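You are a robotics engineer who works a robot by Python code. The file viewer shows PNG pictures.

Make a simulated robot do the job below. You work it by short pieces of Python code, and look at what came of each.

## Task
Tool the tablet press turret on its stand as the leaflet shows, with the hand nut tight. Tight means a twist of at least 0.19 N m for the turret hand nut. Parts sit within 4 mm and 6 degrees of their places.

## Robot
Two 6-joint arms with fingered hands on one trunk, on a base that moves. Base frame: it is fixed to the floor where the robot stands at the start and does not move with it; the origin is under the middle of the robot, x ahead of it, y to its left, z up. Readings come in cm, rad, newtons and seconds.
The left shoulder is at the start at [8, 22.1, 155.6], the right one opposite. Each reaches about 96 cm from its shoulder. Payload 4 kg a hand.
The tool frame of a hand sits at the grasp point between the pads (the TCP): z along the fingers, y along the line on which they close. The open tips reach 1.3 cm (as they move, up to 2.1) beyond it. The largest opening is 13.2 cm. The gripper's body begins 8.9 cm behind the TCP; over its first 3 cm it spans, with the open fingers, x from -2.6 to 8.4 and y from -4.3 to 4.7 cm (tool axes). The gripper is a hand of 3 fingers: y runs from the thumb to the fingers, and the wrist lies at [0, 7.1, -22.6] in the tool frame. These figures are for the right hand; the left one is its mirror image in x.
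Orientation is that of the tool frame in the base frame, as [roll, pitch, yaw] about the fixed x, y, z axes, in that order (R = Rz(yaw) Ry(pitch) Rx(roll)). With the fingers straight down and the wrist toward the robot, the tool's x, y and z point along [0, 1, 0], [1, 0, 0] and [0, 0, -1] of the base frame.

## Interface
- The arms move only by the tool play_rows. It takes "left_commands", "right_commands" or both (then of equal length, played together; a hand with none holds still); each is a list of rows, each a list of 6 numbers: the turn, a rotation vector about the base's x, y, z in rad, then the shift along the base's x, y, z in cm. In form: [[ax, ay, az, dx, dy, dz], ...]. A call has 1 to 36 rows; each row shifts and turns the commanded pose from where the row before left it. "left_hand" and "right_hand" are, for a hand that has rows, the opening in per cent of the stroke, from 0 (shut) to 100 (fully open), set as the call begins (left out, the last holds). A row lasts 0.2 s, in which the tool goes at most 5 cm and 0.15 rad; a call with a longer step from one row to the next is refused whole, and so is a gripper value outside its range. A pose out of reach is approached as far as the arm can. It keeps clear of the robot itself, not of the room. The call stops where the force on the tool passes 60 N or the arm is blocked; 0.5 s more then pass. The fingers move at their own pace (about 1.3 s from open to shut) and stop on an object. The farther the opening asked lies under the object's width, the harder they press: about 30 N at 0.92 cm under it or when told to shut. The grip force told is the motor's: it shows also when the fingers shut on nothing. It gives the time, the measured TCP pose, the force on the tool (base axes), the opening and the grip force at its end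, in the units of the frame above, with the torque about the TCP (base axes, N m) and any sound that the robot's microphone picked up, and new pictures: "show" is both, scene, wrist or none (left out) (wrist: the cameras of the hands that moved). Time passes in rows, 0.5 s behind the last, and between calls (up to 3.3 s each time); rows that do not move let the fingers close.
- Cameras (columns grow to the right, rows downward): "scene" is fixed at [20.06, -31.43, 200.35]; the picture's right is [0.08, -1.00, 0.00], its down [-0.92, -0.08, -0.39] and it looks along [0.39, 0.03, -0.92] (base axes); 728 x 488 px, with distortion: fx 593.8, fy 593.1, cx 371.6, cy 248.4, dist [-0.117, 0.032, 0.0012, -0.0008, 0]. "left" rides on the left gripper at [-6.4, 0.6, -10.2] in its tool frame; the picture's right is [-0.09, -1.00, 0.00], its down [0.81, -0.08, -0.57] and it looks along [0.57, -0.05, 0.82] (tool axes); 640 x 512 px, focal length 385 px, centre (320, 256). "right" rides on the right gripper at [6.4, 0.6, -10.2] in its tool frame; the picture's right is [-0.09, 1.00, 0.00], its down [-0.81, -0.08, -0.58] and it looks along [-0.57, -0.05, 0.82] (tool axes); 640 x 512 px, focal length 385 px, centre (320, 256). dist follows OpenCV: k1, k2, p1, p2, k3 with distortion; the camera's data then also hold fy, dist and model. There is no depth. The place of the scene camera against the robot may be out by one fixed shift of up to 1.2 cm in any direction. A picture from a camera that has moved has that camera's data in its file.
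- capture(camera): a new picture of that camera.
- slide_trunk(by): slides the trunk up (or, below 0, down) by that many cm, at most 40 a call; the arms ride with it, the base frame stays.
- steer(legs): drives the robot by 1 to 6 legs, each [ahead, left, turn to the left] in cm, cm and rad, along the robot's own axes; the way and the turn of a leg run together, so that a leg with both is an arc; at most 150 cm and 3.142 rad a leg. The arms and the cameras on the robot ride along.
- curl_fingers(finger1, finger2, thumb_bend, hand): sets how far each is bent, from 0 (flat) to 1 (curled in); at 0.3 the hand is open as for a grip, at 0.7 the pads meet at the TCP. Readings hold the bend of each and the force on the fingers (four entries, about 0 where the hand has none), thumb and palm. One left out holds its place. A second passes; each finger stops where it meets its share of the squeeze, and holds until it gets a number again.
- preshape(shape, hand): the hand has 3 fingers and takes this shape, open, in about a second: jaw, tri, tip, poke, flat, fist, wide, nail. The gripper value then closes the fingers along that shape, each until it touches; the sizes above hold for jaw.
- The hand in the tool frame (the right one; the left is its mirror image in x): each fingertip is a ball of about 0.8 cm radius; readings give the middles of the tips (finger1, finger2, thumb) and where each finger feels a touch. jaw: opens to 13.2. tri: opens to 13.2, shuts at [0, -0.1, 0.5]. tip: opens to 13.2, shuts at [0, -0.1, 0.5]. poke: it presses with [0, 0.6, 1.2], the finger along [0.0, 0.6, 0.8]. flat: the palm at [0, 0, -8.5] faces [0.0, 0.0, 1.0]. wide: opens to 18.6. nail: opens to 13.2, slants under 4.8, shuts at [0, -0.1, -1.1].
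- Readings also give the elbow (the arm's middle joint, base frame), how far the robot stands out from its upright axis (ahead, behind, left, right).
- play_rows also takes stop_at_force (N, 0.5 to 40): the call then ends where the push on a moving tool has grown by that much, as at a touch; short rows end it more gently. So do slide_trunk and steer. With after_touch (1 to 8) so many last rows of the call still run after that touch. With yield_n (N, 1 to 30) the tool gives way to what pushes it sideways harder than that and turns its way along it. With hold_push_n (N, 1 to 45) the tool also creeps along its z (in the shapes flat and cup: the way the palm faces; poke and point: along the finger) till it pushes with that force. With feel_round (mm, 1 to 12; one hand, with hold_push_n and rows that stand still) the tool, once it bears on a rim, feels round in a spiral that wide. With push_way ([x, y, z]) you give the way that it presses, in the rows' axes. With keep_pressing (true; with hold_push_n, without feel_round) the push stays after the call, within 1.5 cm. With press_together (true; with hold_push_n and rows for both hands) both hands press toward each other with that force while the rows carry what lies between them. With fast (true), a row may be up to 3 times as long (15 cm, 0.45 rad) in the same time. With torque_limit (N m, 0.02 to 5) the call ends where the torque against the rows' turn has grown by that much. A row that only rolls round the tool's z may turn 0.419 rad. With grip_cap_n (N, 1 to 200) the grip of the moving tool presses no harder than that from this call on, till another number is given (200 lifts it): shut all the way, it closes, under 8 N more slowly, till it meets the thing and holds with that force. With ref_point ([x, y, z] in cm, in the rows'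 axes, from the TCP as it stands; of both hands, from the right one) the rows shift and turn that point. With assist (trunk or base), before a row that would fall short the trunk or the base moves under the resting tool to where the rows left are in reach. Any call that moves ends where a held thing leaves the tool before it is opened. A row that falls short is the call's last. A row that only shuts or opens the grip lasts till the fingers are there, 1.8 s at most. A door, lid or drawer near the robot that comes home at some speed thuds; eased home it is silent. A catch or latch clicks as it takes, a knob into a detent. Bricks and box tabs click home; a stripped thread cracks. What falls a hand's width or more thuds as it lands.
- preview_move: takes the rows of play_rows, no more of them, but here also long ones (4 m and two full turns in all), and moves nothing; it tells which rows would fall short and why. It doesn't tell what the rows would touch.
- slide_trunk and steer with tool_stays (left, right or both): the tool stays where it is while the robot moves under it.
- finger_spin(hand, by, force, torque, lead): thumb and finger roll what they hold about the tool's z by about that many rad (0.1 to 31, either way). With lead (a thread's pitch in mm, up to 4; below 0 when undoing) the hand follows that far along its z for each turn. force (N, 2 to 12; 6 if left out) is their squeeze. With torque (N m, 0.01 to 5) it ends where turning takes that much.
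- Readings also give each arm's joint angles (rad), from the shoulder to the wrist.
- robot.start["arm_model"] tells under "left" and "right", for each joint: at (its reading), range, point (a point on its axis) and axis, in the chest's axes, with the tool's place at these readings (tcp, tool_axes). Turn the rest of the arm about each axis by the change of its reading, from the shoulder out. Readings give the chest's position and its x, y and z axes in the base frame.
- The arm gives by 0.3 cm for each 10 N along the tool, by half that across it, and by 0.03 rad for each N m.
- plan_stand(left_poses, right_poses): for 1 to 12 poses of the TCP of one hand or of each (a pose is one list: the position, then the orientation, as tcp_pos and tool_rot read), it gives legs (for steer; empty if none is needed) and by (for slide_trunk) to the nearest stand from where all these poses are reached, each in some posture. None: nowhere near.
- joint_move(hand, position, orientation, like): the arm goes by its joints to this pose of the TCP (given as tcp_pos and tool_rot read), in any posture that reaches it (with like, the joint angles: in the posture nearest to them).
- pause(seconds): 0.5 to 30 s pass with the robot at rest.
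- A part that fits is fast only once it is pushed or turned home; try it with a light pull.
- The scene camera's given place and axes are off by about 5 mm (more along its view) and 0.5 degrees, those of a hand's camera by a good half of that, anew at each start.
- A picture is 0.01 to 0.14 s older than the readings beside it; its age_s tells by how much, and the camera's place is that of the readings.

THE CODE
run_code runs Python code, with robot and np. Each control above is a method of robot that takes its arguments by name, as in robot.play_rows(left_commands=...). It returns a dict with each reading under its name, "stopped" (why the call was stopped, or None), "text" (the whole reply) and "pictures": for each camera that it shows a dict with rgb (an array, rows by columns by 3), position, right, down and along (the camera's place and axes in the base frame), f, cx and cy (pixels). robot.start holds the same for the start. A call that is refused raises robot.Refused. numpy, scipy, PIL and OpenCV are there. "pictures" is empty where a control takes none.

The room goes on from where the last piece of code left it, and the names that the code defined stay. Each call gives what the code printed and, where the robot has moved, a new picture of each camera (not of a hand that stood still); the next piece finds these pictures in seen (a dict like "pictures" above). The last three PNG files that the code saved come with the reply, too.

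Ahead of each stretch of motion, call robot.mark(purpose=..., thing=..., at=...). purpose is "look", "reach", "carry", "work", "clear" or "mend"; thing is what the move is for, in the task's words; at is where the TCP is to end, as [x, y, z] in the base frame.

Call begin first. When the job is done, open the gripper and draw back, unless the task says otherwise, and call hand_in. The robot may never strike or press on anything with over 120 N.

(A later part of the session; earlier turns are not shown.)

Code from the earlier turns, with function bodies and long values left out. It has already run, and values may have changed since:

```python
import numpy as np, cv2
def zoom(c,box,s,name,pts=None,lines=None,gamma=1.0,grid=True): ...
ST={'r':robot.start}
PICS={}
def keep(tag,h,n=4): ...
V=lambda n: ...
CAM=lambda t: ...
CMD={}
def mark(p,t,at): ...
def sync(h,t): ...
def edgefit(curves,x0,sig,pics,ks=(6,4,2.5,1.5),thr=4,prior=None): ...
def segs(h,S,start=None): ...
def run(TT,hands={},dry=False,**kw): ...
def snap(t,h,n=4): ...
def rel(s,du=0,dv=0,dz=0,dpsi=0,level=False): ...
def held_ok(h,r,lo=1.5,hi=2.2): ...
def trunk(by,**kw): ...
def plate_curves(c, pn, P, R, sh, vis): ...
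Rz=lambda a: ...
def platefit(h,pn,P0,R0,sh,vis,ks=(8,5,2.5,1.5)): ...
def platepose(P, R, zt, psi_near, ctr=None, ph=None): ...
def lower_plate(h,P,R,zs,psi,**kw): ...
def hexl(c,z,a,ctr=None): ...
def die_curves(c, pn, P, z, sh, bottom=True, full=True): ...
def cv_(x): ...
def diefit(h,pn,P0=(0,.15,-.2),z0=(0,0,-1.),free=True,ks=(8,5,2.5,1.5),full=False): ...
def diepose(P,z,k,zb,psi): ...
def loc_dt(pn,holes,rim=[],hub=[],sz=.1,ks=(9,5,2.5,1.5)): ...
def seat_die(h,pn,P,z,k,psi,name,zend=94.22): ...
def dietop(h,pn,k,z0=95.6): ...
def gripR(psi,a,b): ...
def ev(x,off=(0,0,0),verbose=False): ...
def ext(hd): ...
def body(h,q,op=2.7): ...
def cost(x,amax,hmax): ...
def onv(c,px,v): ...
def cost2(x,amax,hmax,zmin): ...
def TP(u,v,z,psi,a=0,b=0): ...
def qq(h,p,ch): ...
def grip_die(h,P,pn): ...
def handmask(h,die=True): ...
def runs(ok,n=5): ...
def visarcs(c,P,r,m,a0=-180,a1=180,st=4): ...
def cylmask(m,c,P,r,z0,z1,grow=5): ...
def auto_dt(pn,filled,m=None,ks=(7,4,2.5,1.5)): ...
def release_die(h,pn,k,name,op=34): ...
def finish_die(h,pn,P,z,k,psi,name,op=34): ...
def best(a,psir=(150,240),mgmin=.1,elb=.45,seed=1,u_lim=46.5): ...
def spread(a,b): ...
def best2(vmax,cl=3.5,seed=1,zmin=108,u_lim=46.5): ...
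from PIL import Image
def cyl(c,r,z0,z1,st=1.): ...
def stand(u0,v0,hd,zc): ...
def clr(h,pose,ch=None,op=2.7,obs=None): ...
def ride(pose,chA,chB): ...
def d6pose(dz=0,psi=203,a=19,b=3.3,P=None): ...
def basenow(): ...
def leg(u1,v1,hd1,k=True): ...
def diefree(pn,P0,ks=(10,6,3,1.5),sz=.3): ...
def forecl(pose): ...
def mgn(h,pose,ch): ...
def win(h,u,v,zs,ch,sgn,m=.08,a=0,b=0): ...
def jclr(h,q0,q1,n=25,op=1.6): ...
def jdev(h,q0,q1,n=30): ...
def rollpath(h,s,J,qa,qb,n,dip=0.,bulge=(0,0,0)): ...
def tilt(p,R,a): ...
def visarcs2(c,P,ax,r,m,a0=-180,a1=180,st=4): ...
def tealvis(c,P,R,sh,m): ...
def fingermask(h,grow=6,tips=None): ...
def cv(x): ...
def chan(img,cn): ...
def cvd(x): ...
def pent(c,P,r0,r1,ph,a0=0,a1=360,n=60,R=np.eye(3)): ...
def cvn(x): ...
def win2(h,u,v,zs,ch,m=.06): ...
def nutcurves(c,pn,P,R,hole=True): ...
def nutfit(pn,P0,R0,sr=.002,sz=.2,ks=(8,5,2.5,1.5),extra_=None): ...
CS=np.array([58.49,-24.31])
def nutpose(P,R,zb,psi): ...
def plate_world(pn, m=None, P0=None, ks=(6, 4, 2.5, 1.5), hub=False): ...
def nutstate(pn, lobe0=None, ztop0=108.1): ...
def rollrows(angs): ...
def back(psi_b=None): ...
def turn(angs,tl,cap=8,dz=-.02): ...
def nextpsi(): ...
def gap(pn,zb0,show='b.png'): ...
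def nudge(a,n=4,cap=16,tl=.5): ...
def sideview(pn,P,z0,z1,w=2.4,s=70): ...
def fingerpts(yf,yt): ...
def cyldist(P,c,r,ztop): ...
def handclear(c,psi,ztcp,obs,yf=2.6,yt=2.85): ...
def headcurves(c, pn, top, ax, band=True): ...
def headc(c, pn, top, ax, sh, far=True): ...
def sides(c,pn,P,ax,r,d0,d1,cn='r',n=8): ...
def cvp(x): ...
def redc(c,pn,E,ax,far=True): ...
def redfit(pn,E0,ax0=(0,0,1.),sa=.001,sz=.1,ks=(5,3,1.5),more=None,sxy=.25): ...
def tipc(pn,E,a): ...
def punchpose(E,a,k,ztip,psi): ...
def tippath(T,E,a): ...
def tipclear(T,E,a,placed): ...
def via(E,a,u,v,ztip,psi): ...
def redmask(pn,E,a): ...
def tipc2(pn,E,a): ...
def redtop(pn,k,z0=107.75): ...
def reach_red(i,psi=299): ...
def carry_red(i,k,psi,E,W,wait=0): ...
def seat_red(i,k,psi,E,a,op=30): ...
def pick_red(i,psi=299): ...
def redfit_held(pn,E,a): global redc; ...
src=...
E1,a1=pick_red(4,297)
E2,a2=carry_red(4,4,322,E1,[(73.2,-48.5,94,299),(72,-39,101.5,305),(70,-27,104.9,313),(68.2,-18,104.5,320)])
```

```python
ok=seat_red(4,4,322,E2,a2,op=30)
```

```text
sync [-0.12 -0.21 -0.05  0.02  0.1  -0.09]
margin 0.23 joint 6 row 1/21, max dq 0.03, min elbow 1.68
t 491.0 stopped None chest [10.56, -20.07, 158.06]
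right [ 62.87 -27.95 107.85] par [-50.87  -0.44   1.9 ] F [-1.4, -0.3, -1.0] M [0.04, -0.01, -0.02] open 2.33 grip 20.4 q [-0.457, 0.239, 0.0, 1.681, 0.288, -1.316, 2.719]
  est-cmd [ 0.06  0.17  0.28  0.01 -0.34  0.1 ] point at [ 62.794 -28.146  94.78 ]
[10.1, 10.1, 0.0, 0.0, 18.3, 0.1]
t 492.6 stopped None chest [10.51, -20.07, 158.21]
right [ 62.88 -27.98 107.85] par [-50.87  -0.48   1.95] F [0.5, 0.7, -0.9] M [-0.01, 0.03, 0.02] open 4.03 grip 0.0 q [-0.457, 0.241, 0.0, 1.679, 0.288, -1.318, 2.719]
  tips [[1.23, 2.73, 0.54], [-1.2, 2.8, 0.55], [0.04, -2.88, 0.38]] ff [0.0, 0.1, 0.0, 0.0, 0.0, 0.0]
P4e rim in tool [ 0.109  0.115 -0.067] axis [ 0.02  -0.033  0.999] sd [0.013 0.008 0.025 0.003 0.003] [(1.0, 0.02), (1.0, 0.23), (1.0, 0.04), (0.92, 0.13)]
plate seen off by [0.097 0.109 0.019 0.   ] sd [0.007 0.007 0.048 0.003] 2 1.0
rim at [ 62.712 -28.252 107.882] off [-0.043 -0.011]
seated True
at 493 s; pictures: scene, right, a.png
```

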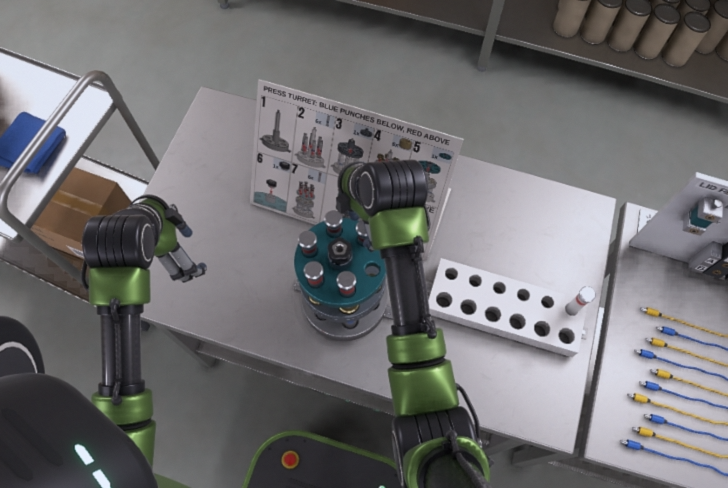

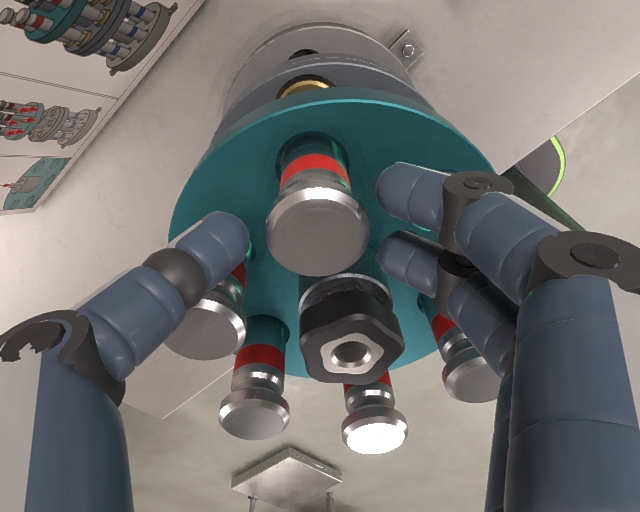

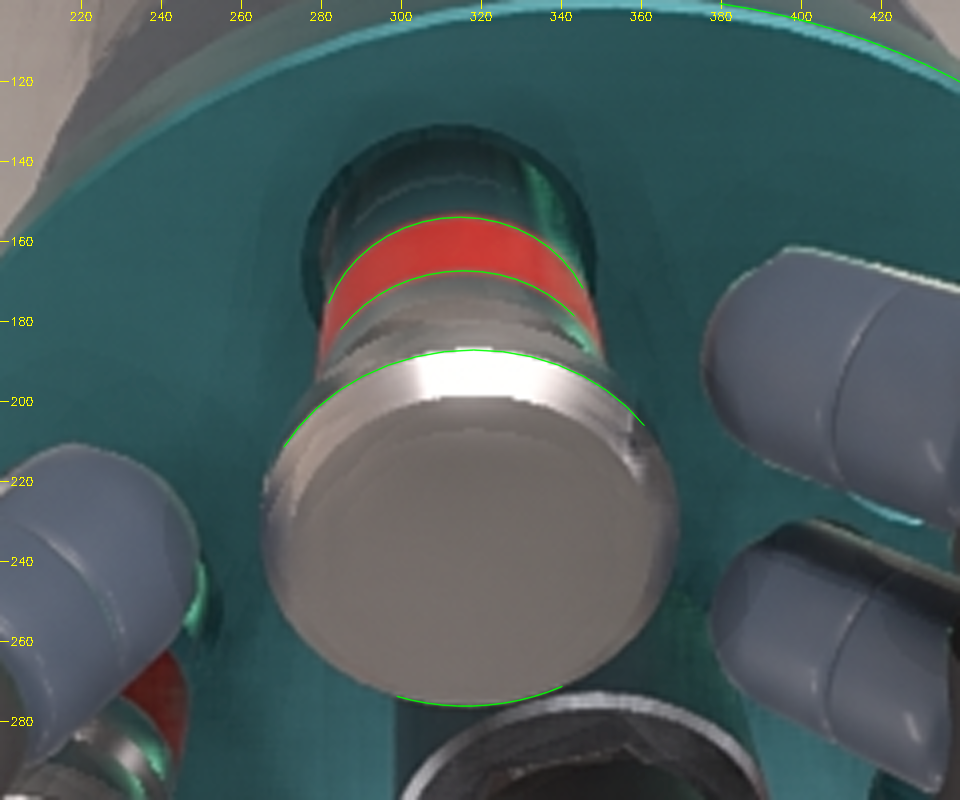

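```python
E1,a1=pick_red(5,299)
assert held_ok('right',ST['r'],2.1,3.2)
E2,a2=carry_red(5,3,325,E1,[(72.6,-53.5,94,301),(69.5,-43.5,101.5,307),(65.3,-31,104.9,316),(63,-21.5,104.5,323)])
```

```text
sync [-0.03  0.04  0.26  0.01 -0.4   0.16]
finger clearance 1.21
right 16 rows; margin 0.28 joint 6 row 3/16, max dq 0.12, min elbow 1.20
t 497.0 stopped None chest [10.42, -20.21, 158.1]
right [ 59.45 -71.34  95.89] par [-73.74   0.28   0.05] F [0.1, 0.7, -0.3] M [0.03, -0.01, -0.01] open 4.03 grip 0.0 q [0.438, 0.319, 0.0, 1.21, 0.609, -1.147, 2.059]
   right cmd [ 59.27 -71.43  96.09 286.2    0.     0.  ] est-cmd [ 0.11  0.11 -0.28  0.09  0.32 -0.02]
P5a rim in tool [0.137 0.213 2.007] axis [0.005 0.002 1.   ] sd [0.013 0.007 0.031 0.001 0.001] [(0.94, 0.23), (1.0, 0.05), (1.0, 0.04), (1.0, 0.13)]
rim [ 59.213 -71.498  93.802] off [ 0.06  -0.037  0.012]
sync [ 0.11  0.11 -0.28  0.09  0.32 -0.02]
right 3 rows; margin 0.88 joint 5 row 1/3, max dq 0.04, min elbow 1.11
t 498.2 stopped None chest [10.42, -20.21, 158.1]
right [ 59.36 -71.47  93.86] par [-73.85  -0.08   0.07] F [1.1, 0.3, 0.6] M [-0.01, 0.02, 0.0] open 4.75 grip 0.1 q [0.438, 0.326, 0.0, 1.141, 0.62, -1.094, 2.019]
   right cmd [ 59.33 -71.46  93.8  286.2    0.     0.  ] est-cmd [-0.    0.1   0.02 -0.01 -0.13  0.03]
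P5b rim in tool [0.051 0.094 0.037] axis [-0.002 -0.001  1.   ] sd [0.012 0.007 0.024 0.001 0.001] [(0.94, 0.19), (1.0, 0.05), (1.0, 0.05), (1.0, 0.13)]
t 500.4 stopped None chest [10.43, -20.22, 158.09]
right [ 59.32 -71.47  93.73] par [-73.85  -0.11   0.18] F [-0.4, -1.0, -0.3] M [-0.01, 0.07, 0.01] open 2.43 grip 17.0 q [0.438, 0.328, 0.0, 1.134, 0.62, -1.091, 2.016]
  tips [[1.11, 2.12, 0.49], [-1.22, 1.82, 0.48], [0.0, -1.88, 0.31]] ff [8.9, 6.4, 0.1, 0.0, 14.7, 0.0]
P5c rim in tool [ 0.108  0.162 -0.096] axis [-0.005 -0.005  1.   ] sd [0.013 0.01  0.024 0.003 0.005] [(0.88, 0.15), (1.0, 0.07), (1.0, 0.04), (1.0, 0.06)]
ok True
{'plate': 0.9, 'nut': 2.4, 150: 7.3, 90: 8.8, 30: 7.2, 210: 3.0, 330: 2.9}
right 19 rows; margin 0.27 joint 6 row 19/19, max dq 0.12, min elbow 1.11
t 505.4 stopped None chest [10.54, -20.06, 158.16]
right [ 57.15 -29.93 116.64] par [-48.13  -0.4    0.53] F [0.8, -0.8, -5.8] M [0.0, 0.01, -0.02] open 2.35 grip 20.4 q [-0.442, 0.171, 0.0, 2.047, 0.311, -1.593, 2.745]
   right cmd [ 57.24 -29.91 116.6  312.2   -0.46   0.51] est-cmd [-0.12  0.14  0.03 -0.37  0.09  0.02]
[10.5, 8.0, 0.0, 0.0, 17.1, 0.0]
P5d rim in tool [ 0.154  0.158 -0.069] axis [-0.008 -0.023  1.   ] sd [0.008 0.008 0.015 0.001 0.002] [(0.88, 0.15), (1.0, 0.1), (1.0, 0.23), (0.94, 0.45), (1.0, 0.27), (1.0, 0.24)]
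plate seen off by [ 0.089  0.124 -0.158  0.014] sd [0.018 0.012 0.071 0.007] 3 0.97
tip [ 57.049 -29.912 103.759] off [-0.168  0.057  1.039] axis [ 0.003  0.015 -1.   ]
plate seen off by [ 0.316 -0.603 -0.213  0.002] sd [0.036 0.081 0.04  0.003] 10 0.68
at 505 s; pictures: scene, right, a.png, b.png
```

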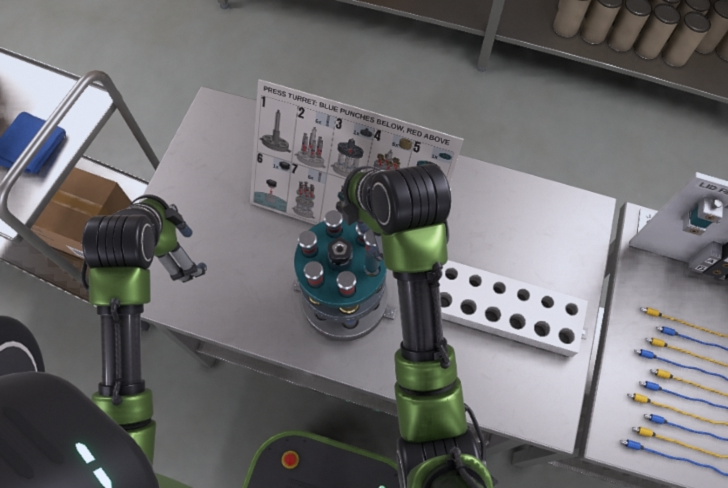

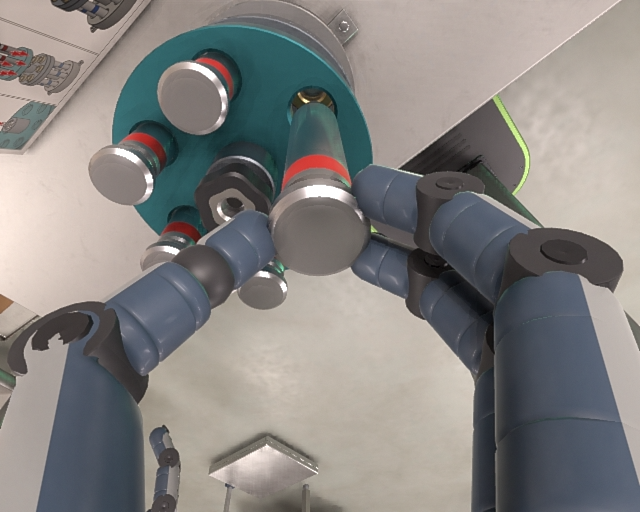

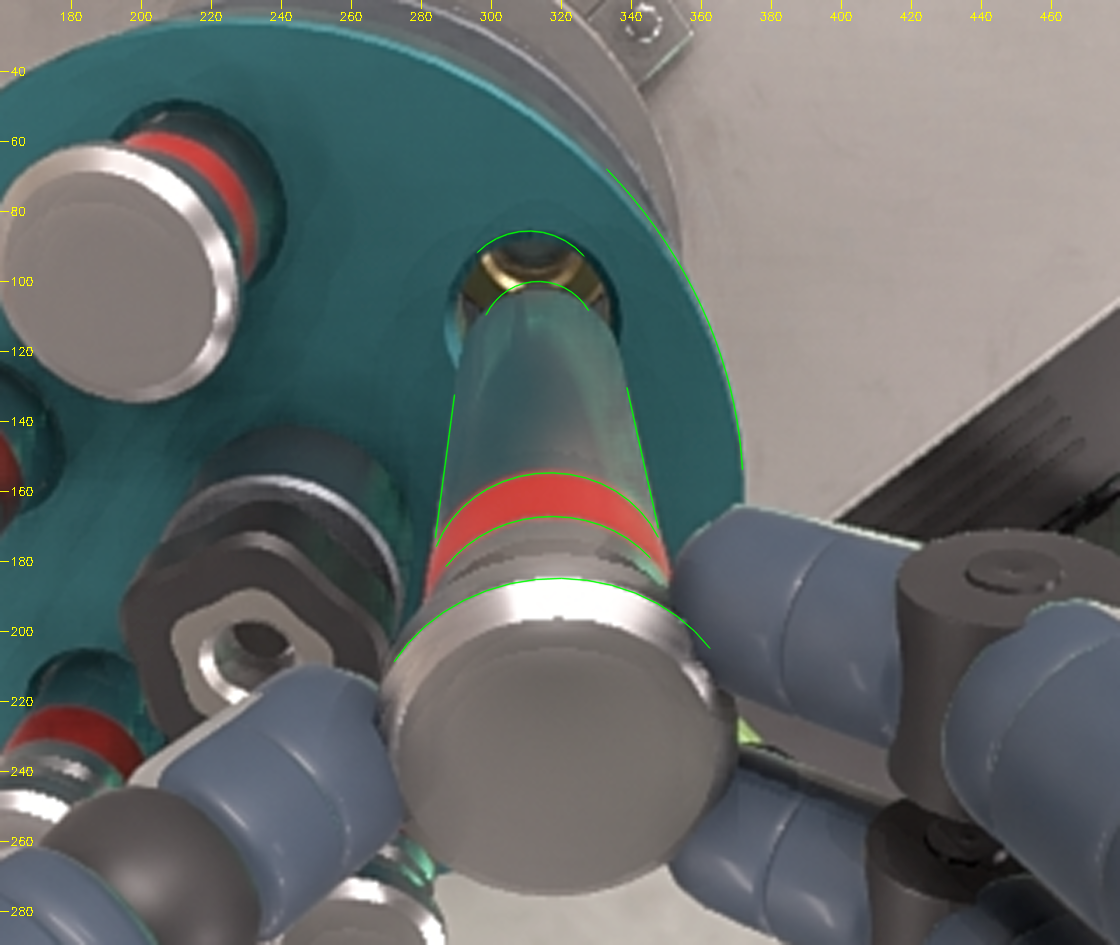

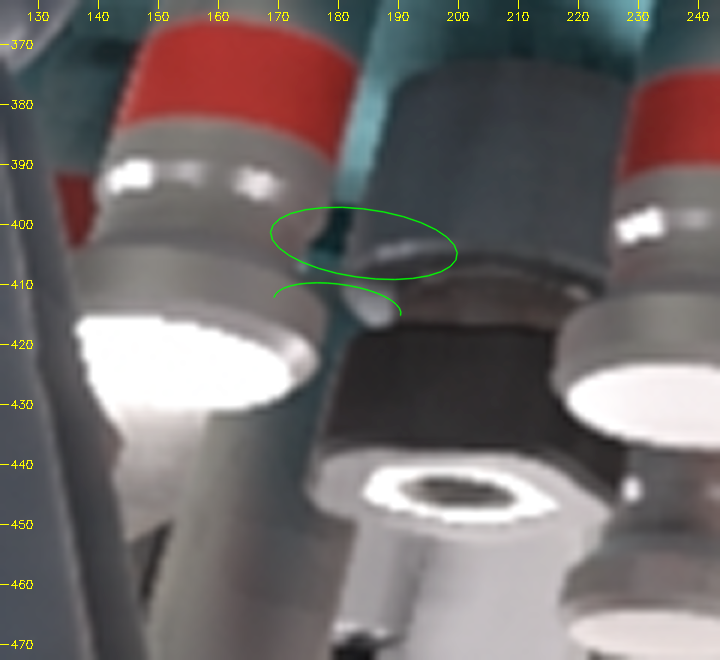

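```python
V('p_P5d')[:3]=[-.06,-.12,-.09]
ok=seat_red(5,3,325,E2,a2,op=28)
```

```text
sync [-0.18  0.02 -0.06 -0.37  0.09  0.02]
margin 0.27 joint 6 row 1/21, max dq 0.02, min elbow 1.87
t 509.9 stopped None chest [10.32, -20.08, 158.13]
right [ 57.45 -29.68 107.83] par [-47.56  -1.42   0.45] F [-0.3, -0.5, -2.1] M [0.0, 0.01, 0.0] open 2.35 grip 20.2 q [-0.452, 0.084, 0.0, 1.878, 0.304, -1.356, 2.662]
  est-cmd [ 0.13  0.1   0.29  0.2  -0.13 -0.25] point at [ 57.407 -29.895  94.792]
[10.9, 8.9, 0.0, 0.0, 18.0, 0.1]
t 511.1 stopped None chest [10.3, -20.08, 158.13]
right [ 57.37 -29.87 107.67] par [-47.68  -1.5    0.54] F [0.7, -0.7, 0.3] M [0.01, -0.02, 0.03] open 3.77 grip 0.0 q [-0.45, 0.084, 0.0, 1.874, 0.305, -1.353, 2.66]
  tips [[1.21, 2.77, 0.65], [-1.2, 2.59, 0.58], [-0.02, -2.83, 0.45]] ff [0.0, 0.1, 0.1, 0.0, 0.0, 0.0]
P5e rim in tool [-0.035  0.099 -0.277] axis [-0.009 -0.024  1.   ] sd [0.013 0.009 0.024 0.003 0.004] [(0.94, 0.12), (1.0, 0.17), (1.0, 0.07), (1.0, 0.03)]
plate seen off by [0.098 0.127 0.114 0.   ] sd [0.081 0.123 0.209 0.003] 1 1.0
rim at [ 57.177 -29.945 107.834] off [-0.041  0.024]
seated True
at 511 s; pictures: scene, right, a.png
```

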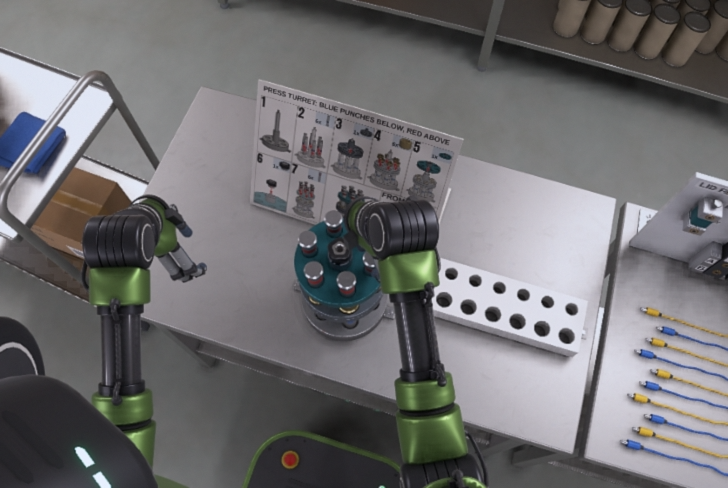

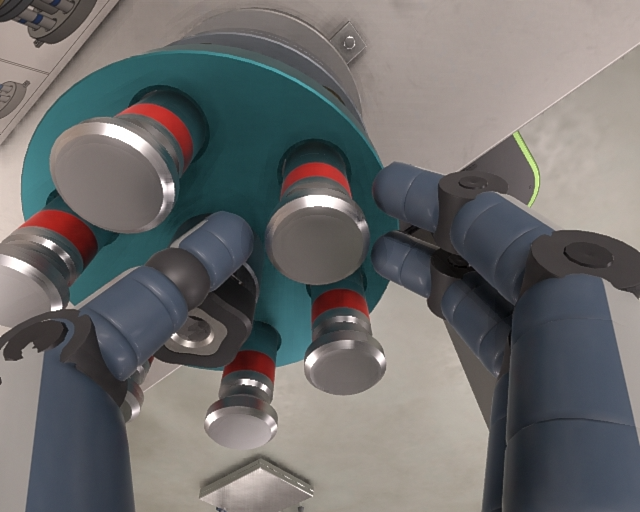

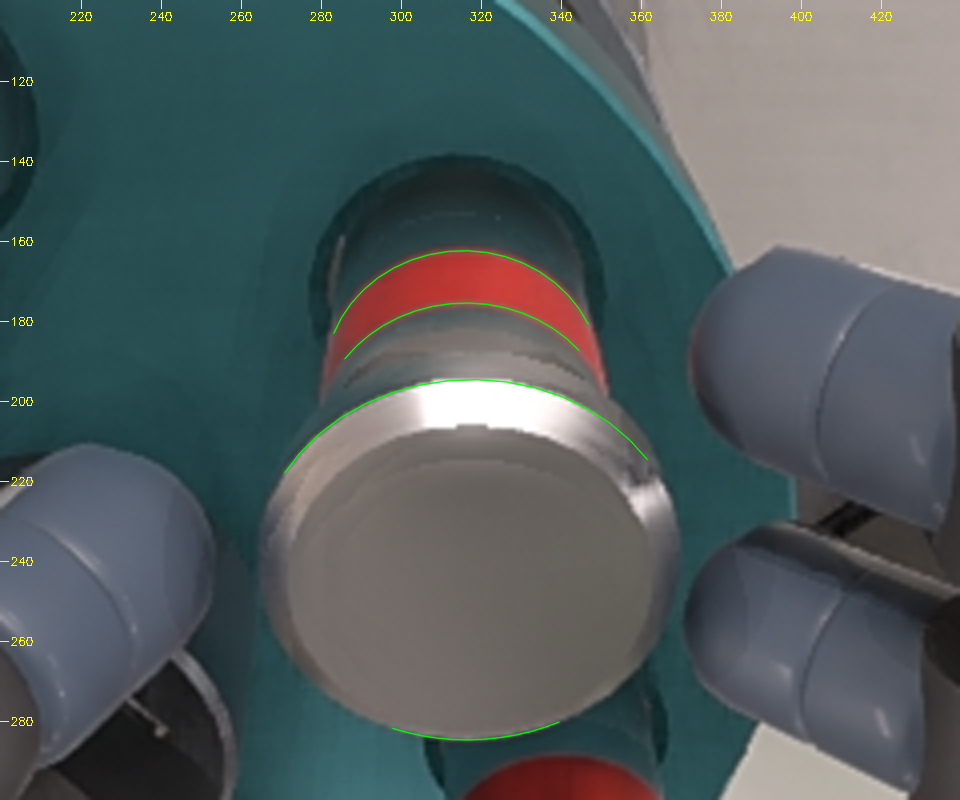

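```python
sync('right','P5e');s=CMD['right'];RPk=TP(61,-41,104,291,-14,0)
mark('clear','red punch 6',RPk)
T=segs('right',[([rel(s,0,0,2.6),rel(s,0,-1.5,4.0)],1.8)])
r=run({'right':T})
T=segs('right',[([TP(61.8,-29,110.5,309,-6,0),RPk],4.0)])
r=run({'right':T},{'right':100})
snap('R90','right');snap('L90','left');keep('S90','scene',6)
zoom(PICS['S90'],(230,70,480,350),4,'a.png',gamma=.8,grid=False)
```

```text
sync [ 0.04 -0.16  0.03  0.14 -0.21 -0.18]
right 4 rows; margin 0.33 joint 6 row 2/4, max dq 0.05, min elbow 1.86
t 512.4 stopped None chest [10.31, -20.11, 158.13]
right [ 57.03 -31.26 111.74] par [-47.56  -1.42   0.45] F [0.3, 1.2, -1.2] M [-0.01, 0.0, -0.02] open 3.78 grip 0.1 q [-0.417, 0.103, 0.0, 1.974, 0.318, -1.475, 2.667]
   right cmd [ 56.94 -31.37 111.56 312.34  -1.44   0.49] est-cmd [ 0.11  0.2   0.25 -0.02  0.1  -0.05]
right 8 rows; margin 0.31 joint 6 row 3/8, max dq 0.11, min elbow 1.90
t 515.2 stopped None chest [10.31, -20.21, 158.07]
right [ 50.41 -53.49 104.1 ] par [-81.56  13.69   1.83] F [-0.7, 0.2, 0.0] M [-0.01, -0.01, 0.02] open 13.14 grip 0.1 q [0.274, -0.075, 0.0, 1.92, 0.572, -1.374, 2.616]
   right cmd [ 50.4  -53.5  104.   278.2   13.86   2.  ] est-cmd [ 0.03  0.01  0.1   0.28 -0.16 -0.22]
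at 515 s; pictures: scene, right, a.png
```

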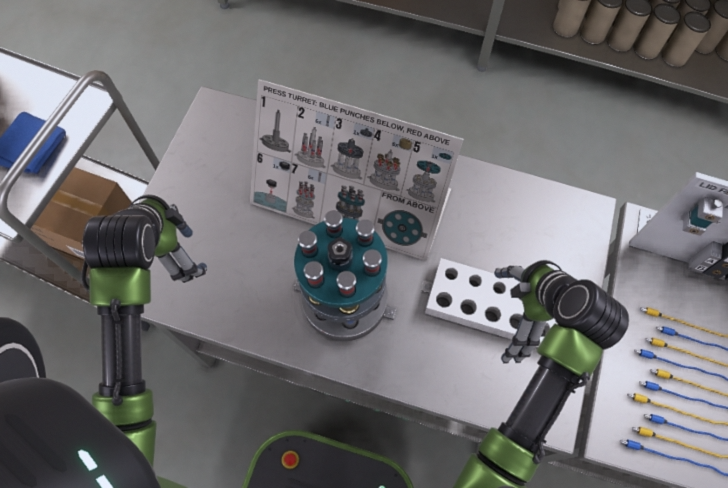

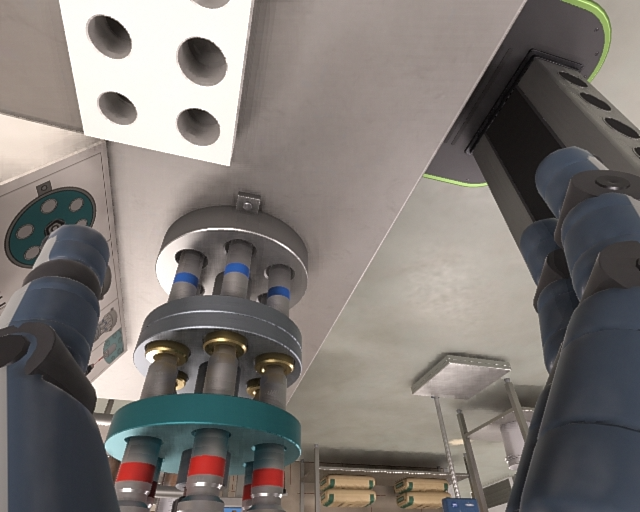

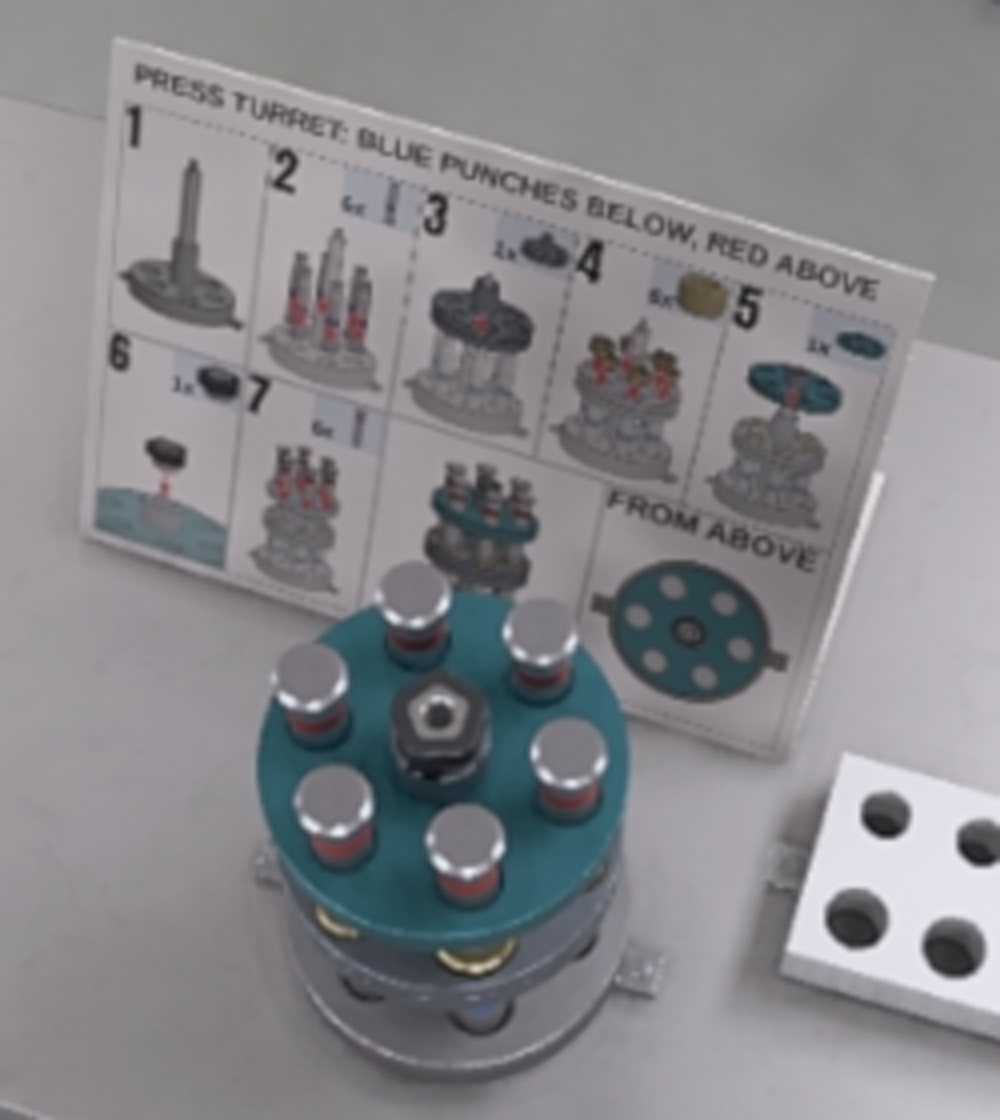

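```python
def rot180(pn,box,s,name,g=.8):
    zoom(PICS[pn],box,s,name,gamma=g,grid=False);Image.open(name).rotate(180).save(name)
rot180('R90',(90,185,330,512),3.5,'a.png')
rot180('L90',(110,130,440,480),3.2,'b.png')
c=CAM('S0')
cv=lambda x:nutcurves(c,'S90',np.r_[CS+x[1:3],107.57],Rz(x[0]),hole=False)
x,sd,q=edgefit(cv,[np.radians(7),0,0],[.3,.3,.3],PICS,ks=(3,2,1.5));print('nut lobe',np.degrees(x[0]),'+-',np.degrees(sd[0]),x[1:],q)
g_=lambda t:cv2.cvtColor(PICS[t]['rgb'].astype(np.uint8),cv2.COLOR_RGB2GRAY).astype(np.float32)
print('leaflet shift px',cv2.phaseCorrelate(g_('S0')[95:170,330:460],g_('S90')[95:170,330:460]),cv2.phaseCorrelate(g_('S24')[85:190,255:460],g_('S90')[85:190,255:460]))
A=np.concatenate([PICS['S0']['rgb'],PICS['S90']['rgb']]).astype(np.uint8);Image.fromarray(A).save('c.png')
```

```text
nut lobe 7.117474300275269 +- 3.982003798627606 [ 0.192 -0.032] [(1.0, 0.04)]
leaflet shift px ((0.5042459198764107, 0.5019006746322887), 0.9766701067700798) ((-0.0014113677602125563, -0.00385430462944214), 0.9743006233488745)
at 515 s; pictures: a.png, b.png, c.png
```

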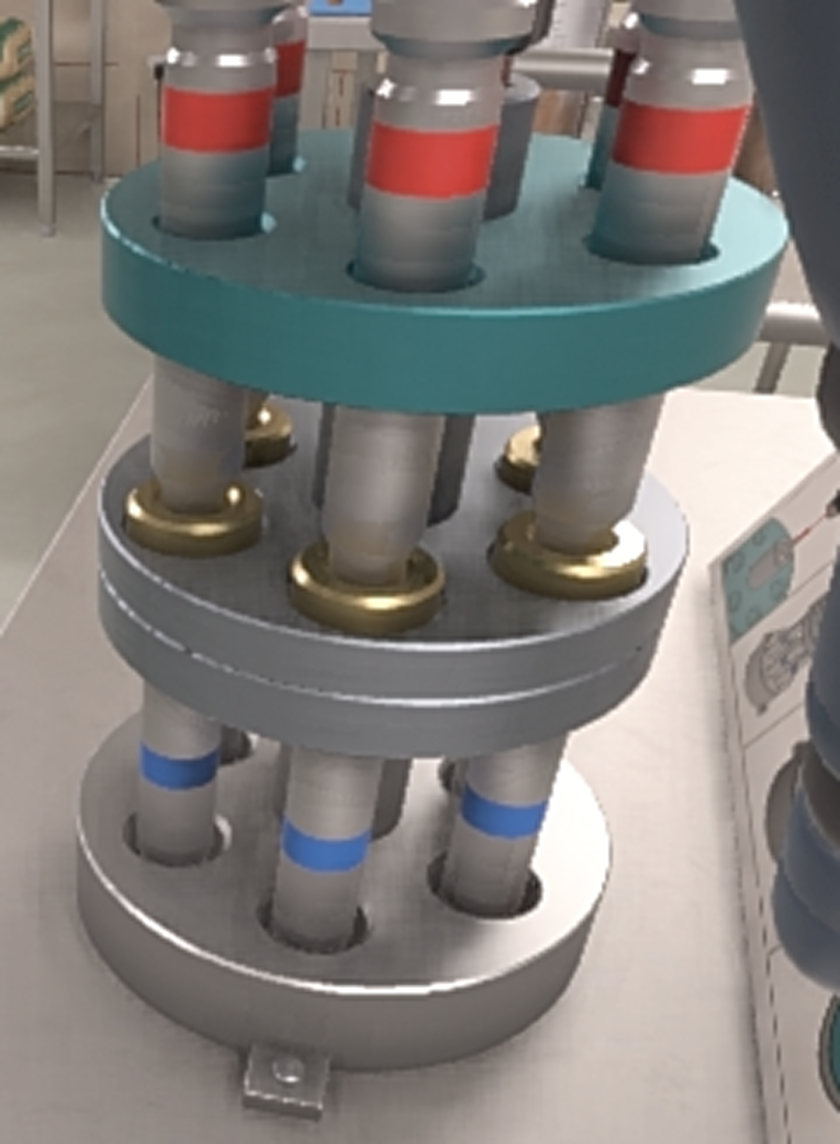

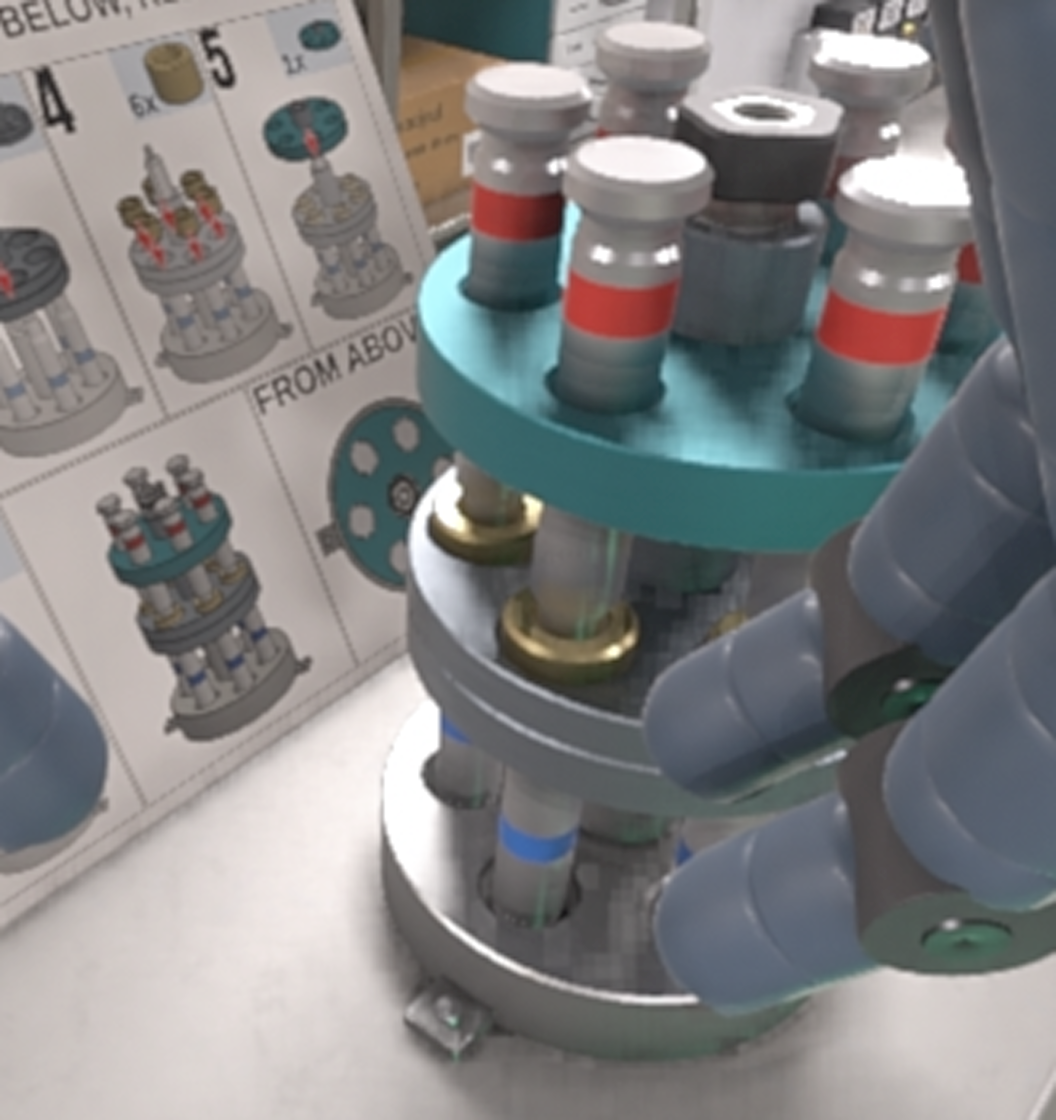

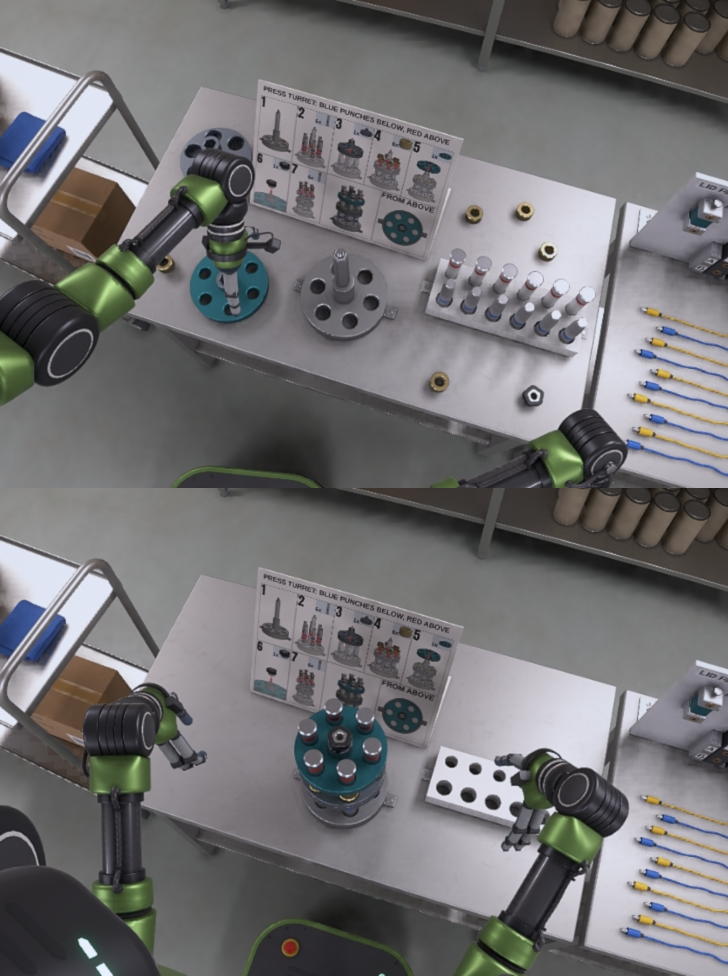

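Request:
hand_in()

```text
Handed in.
```

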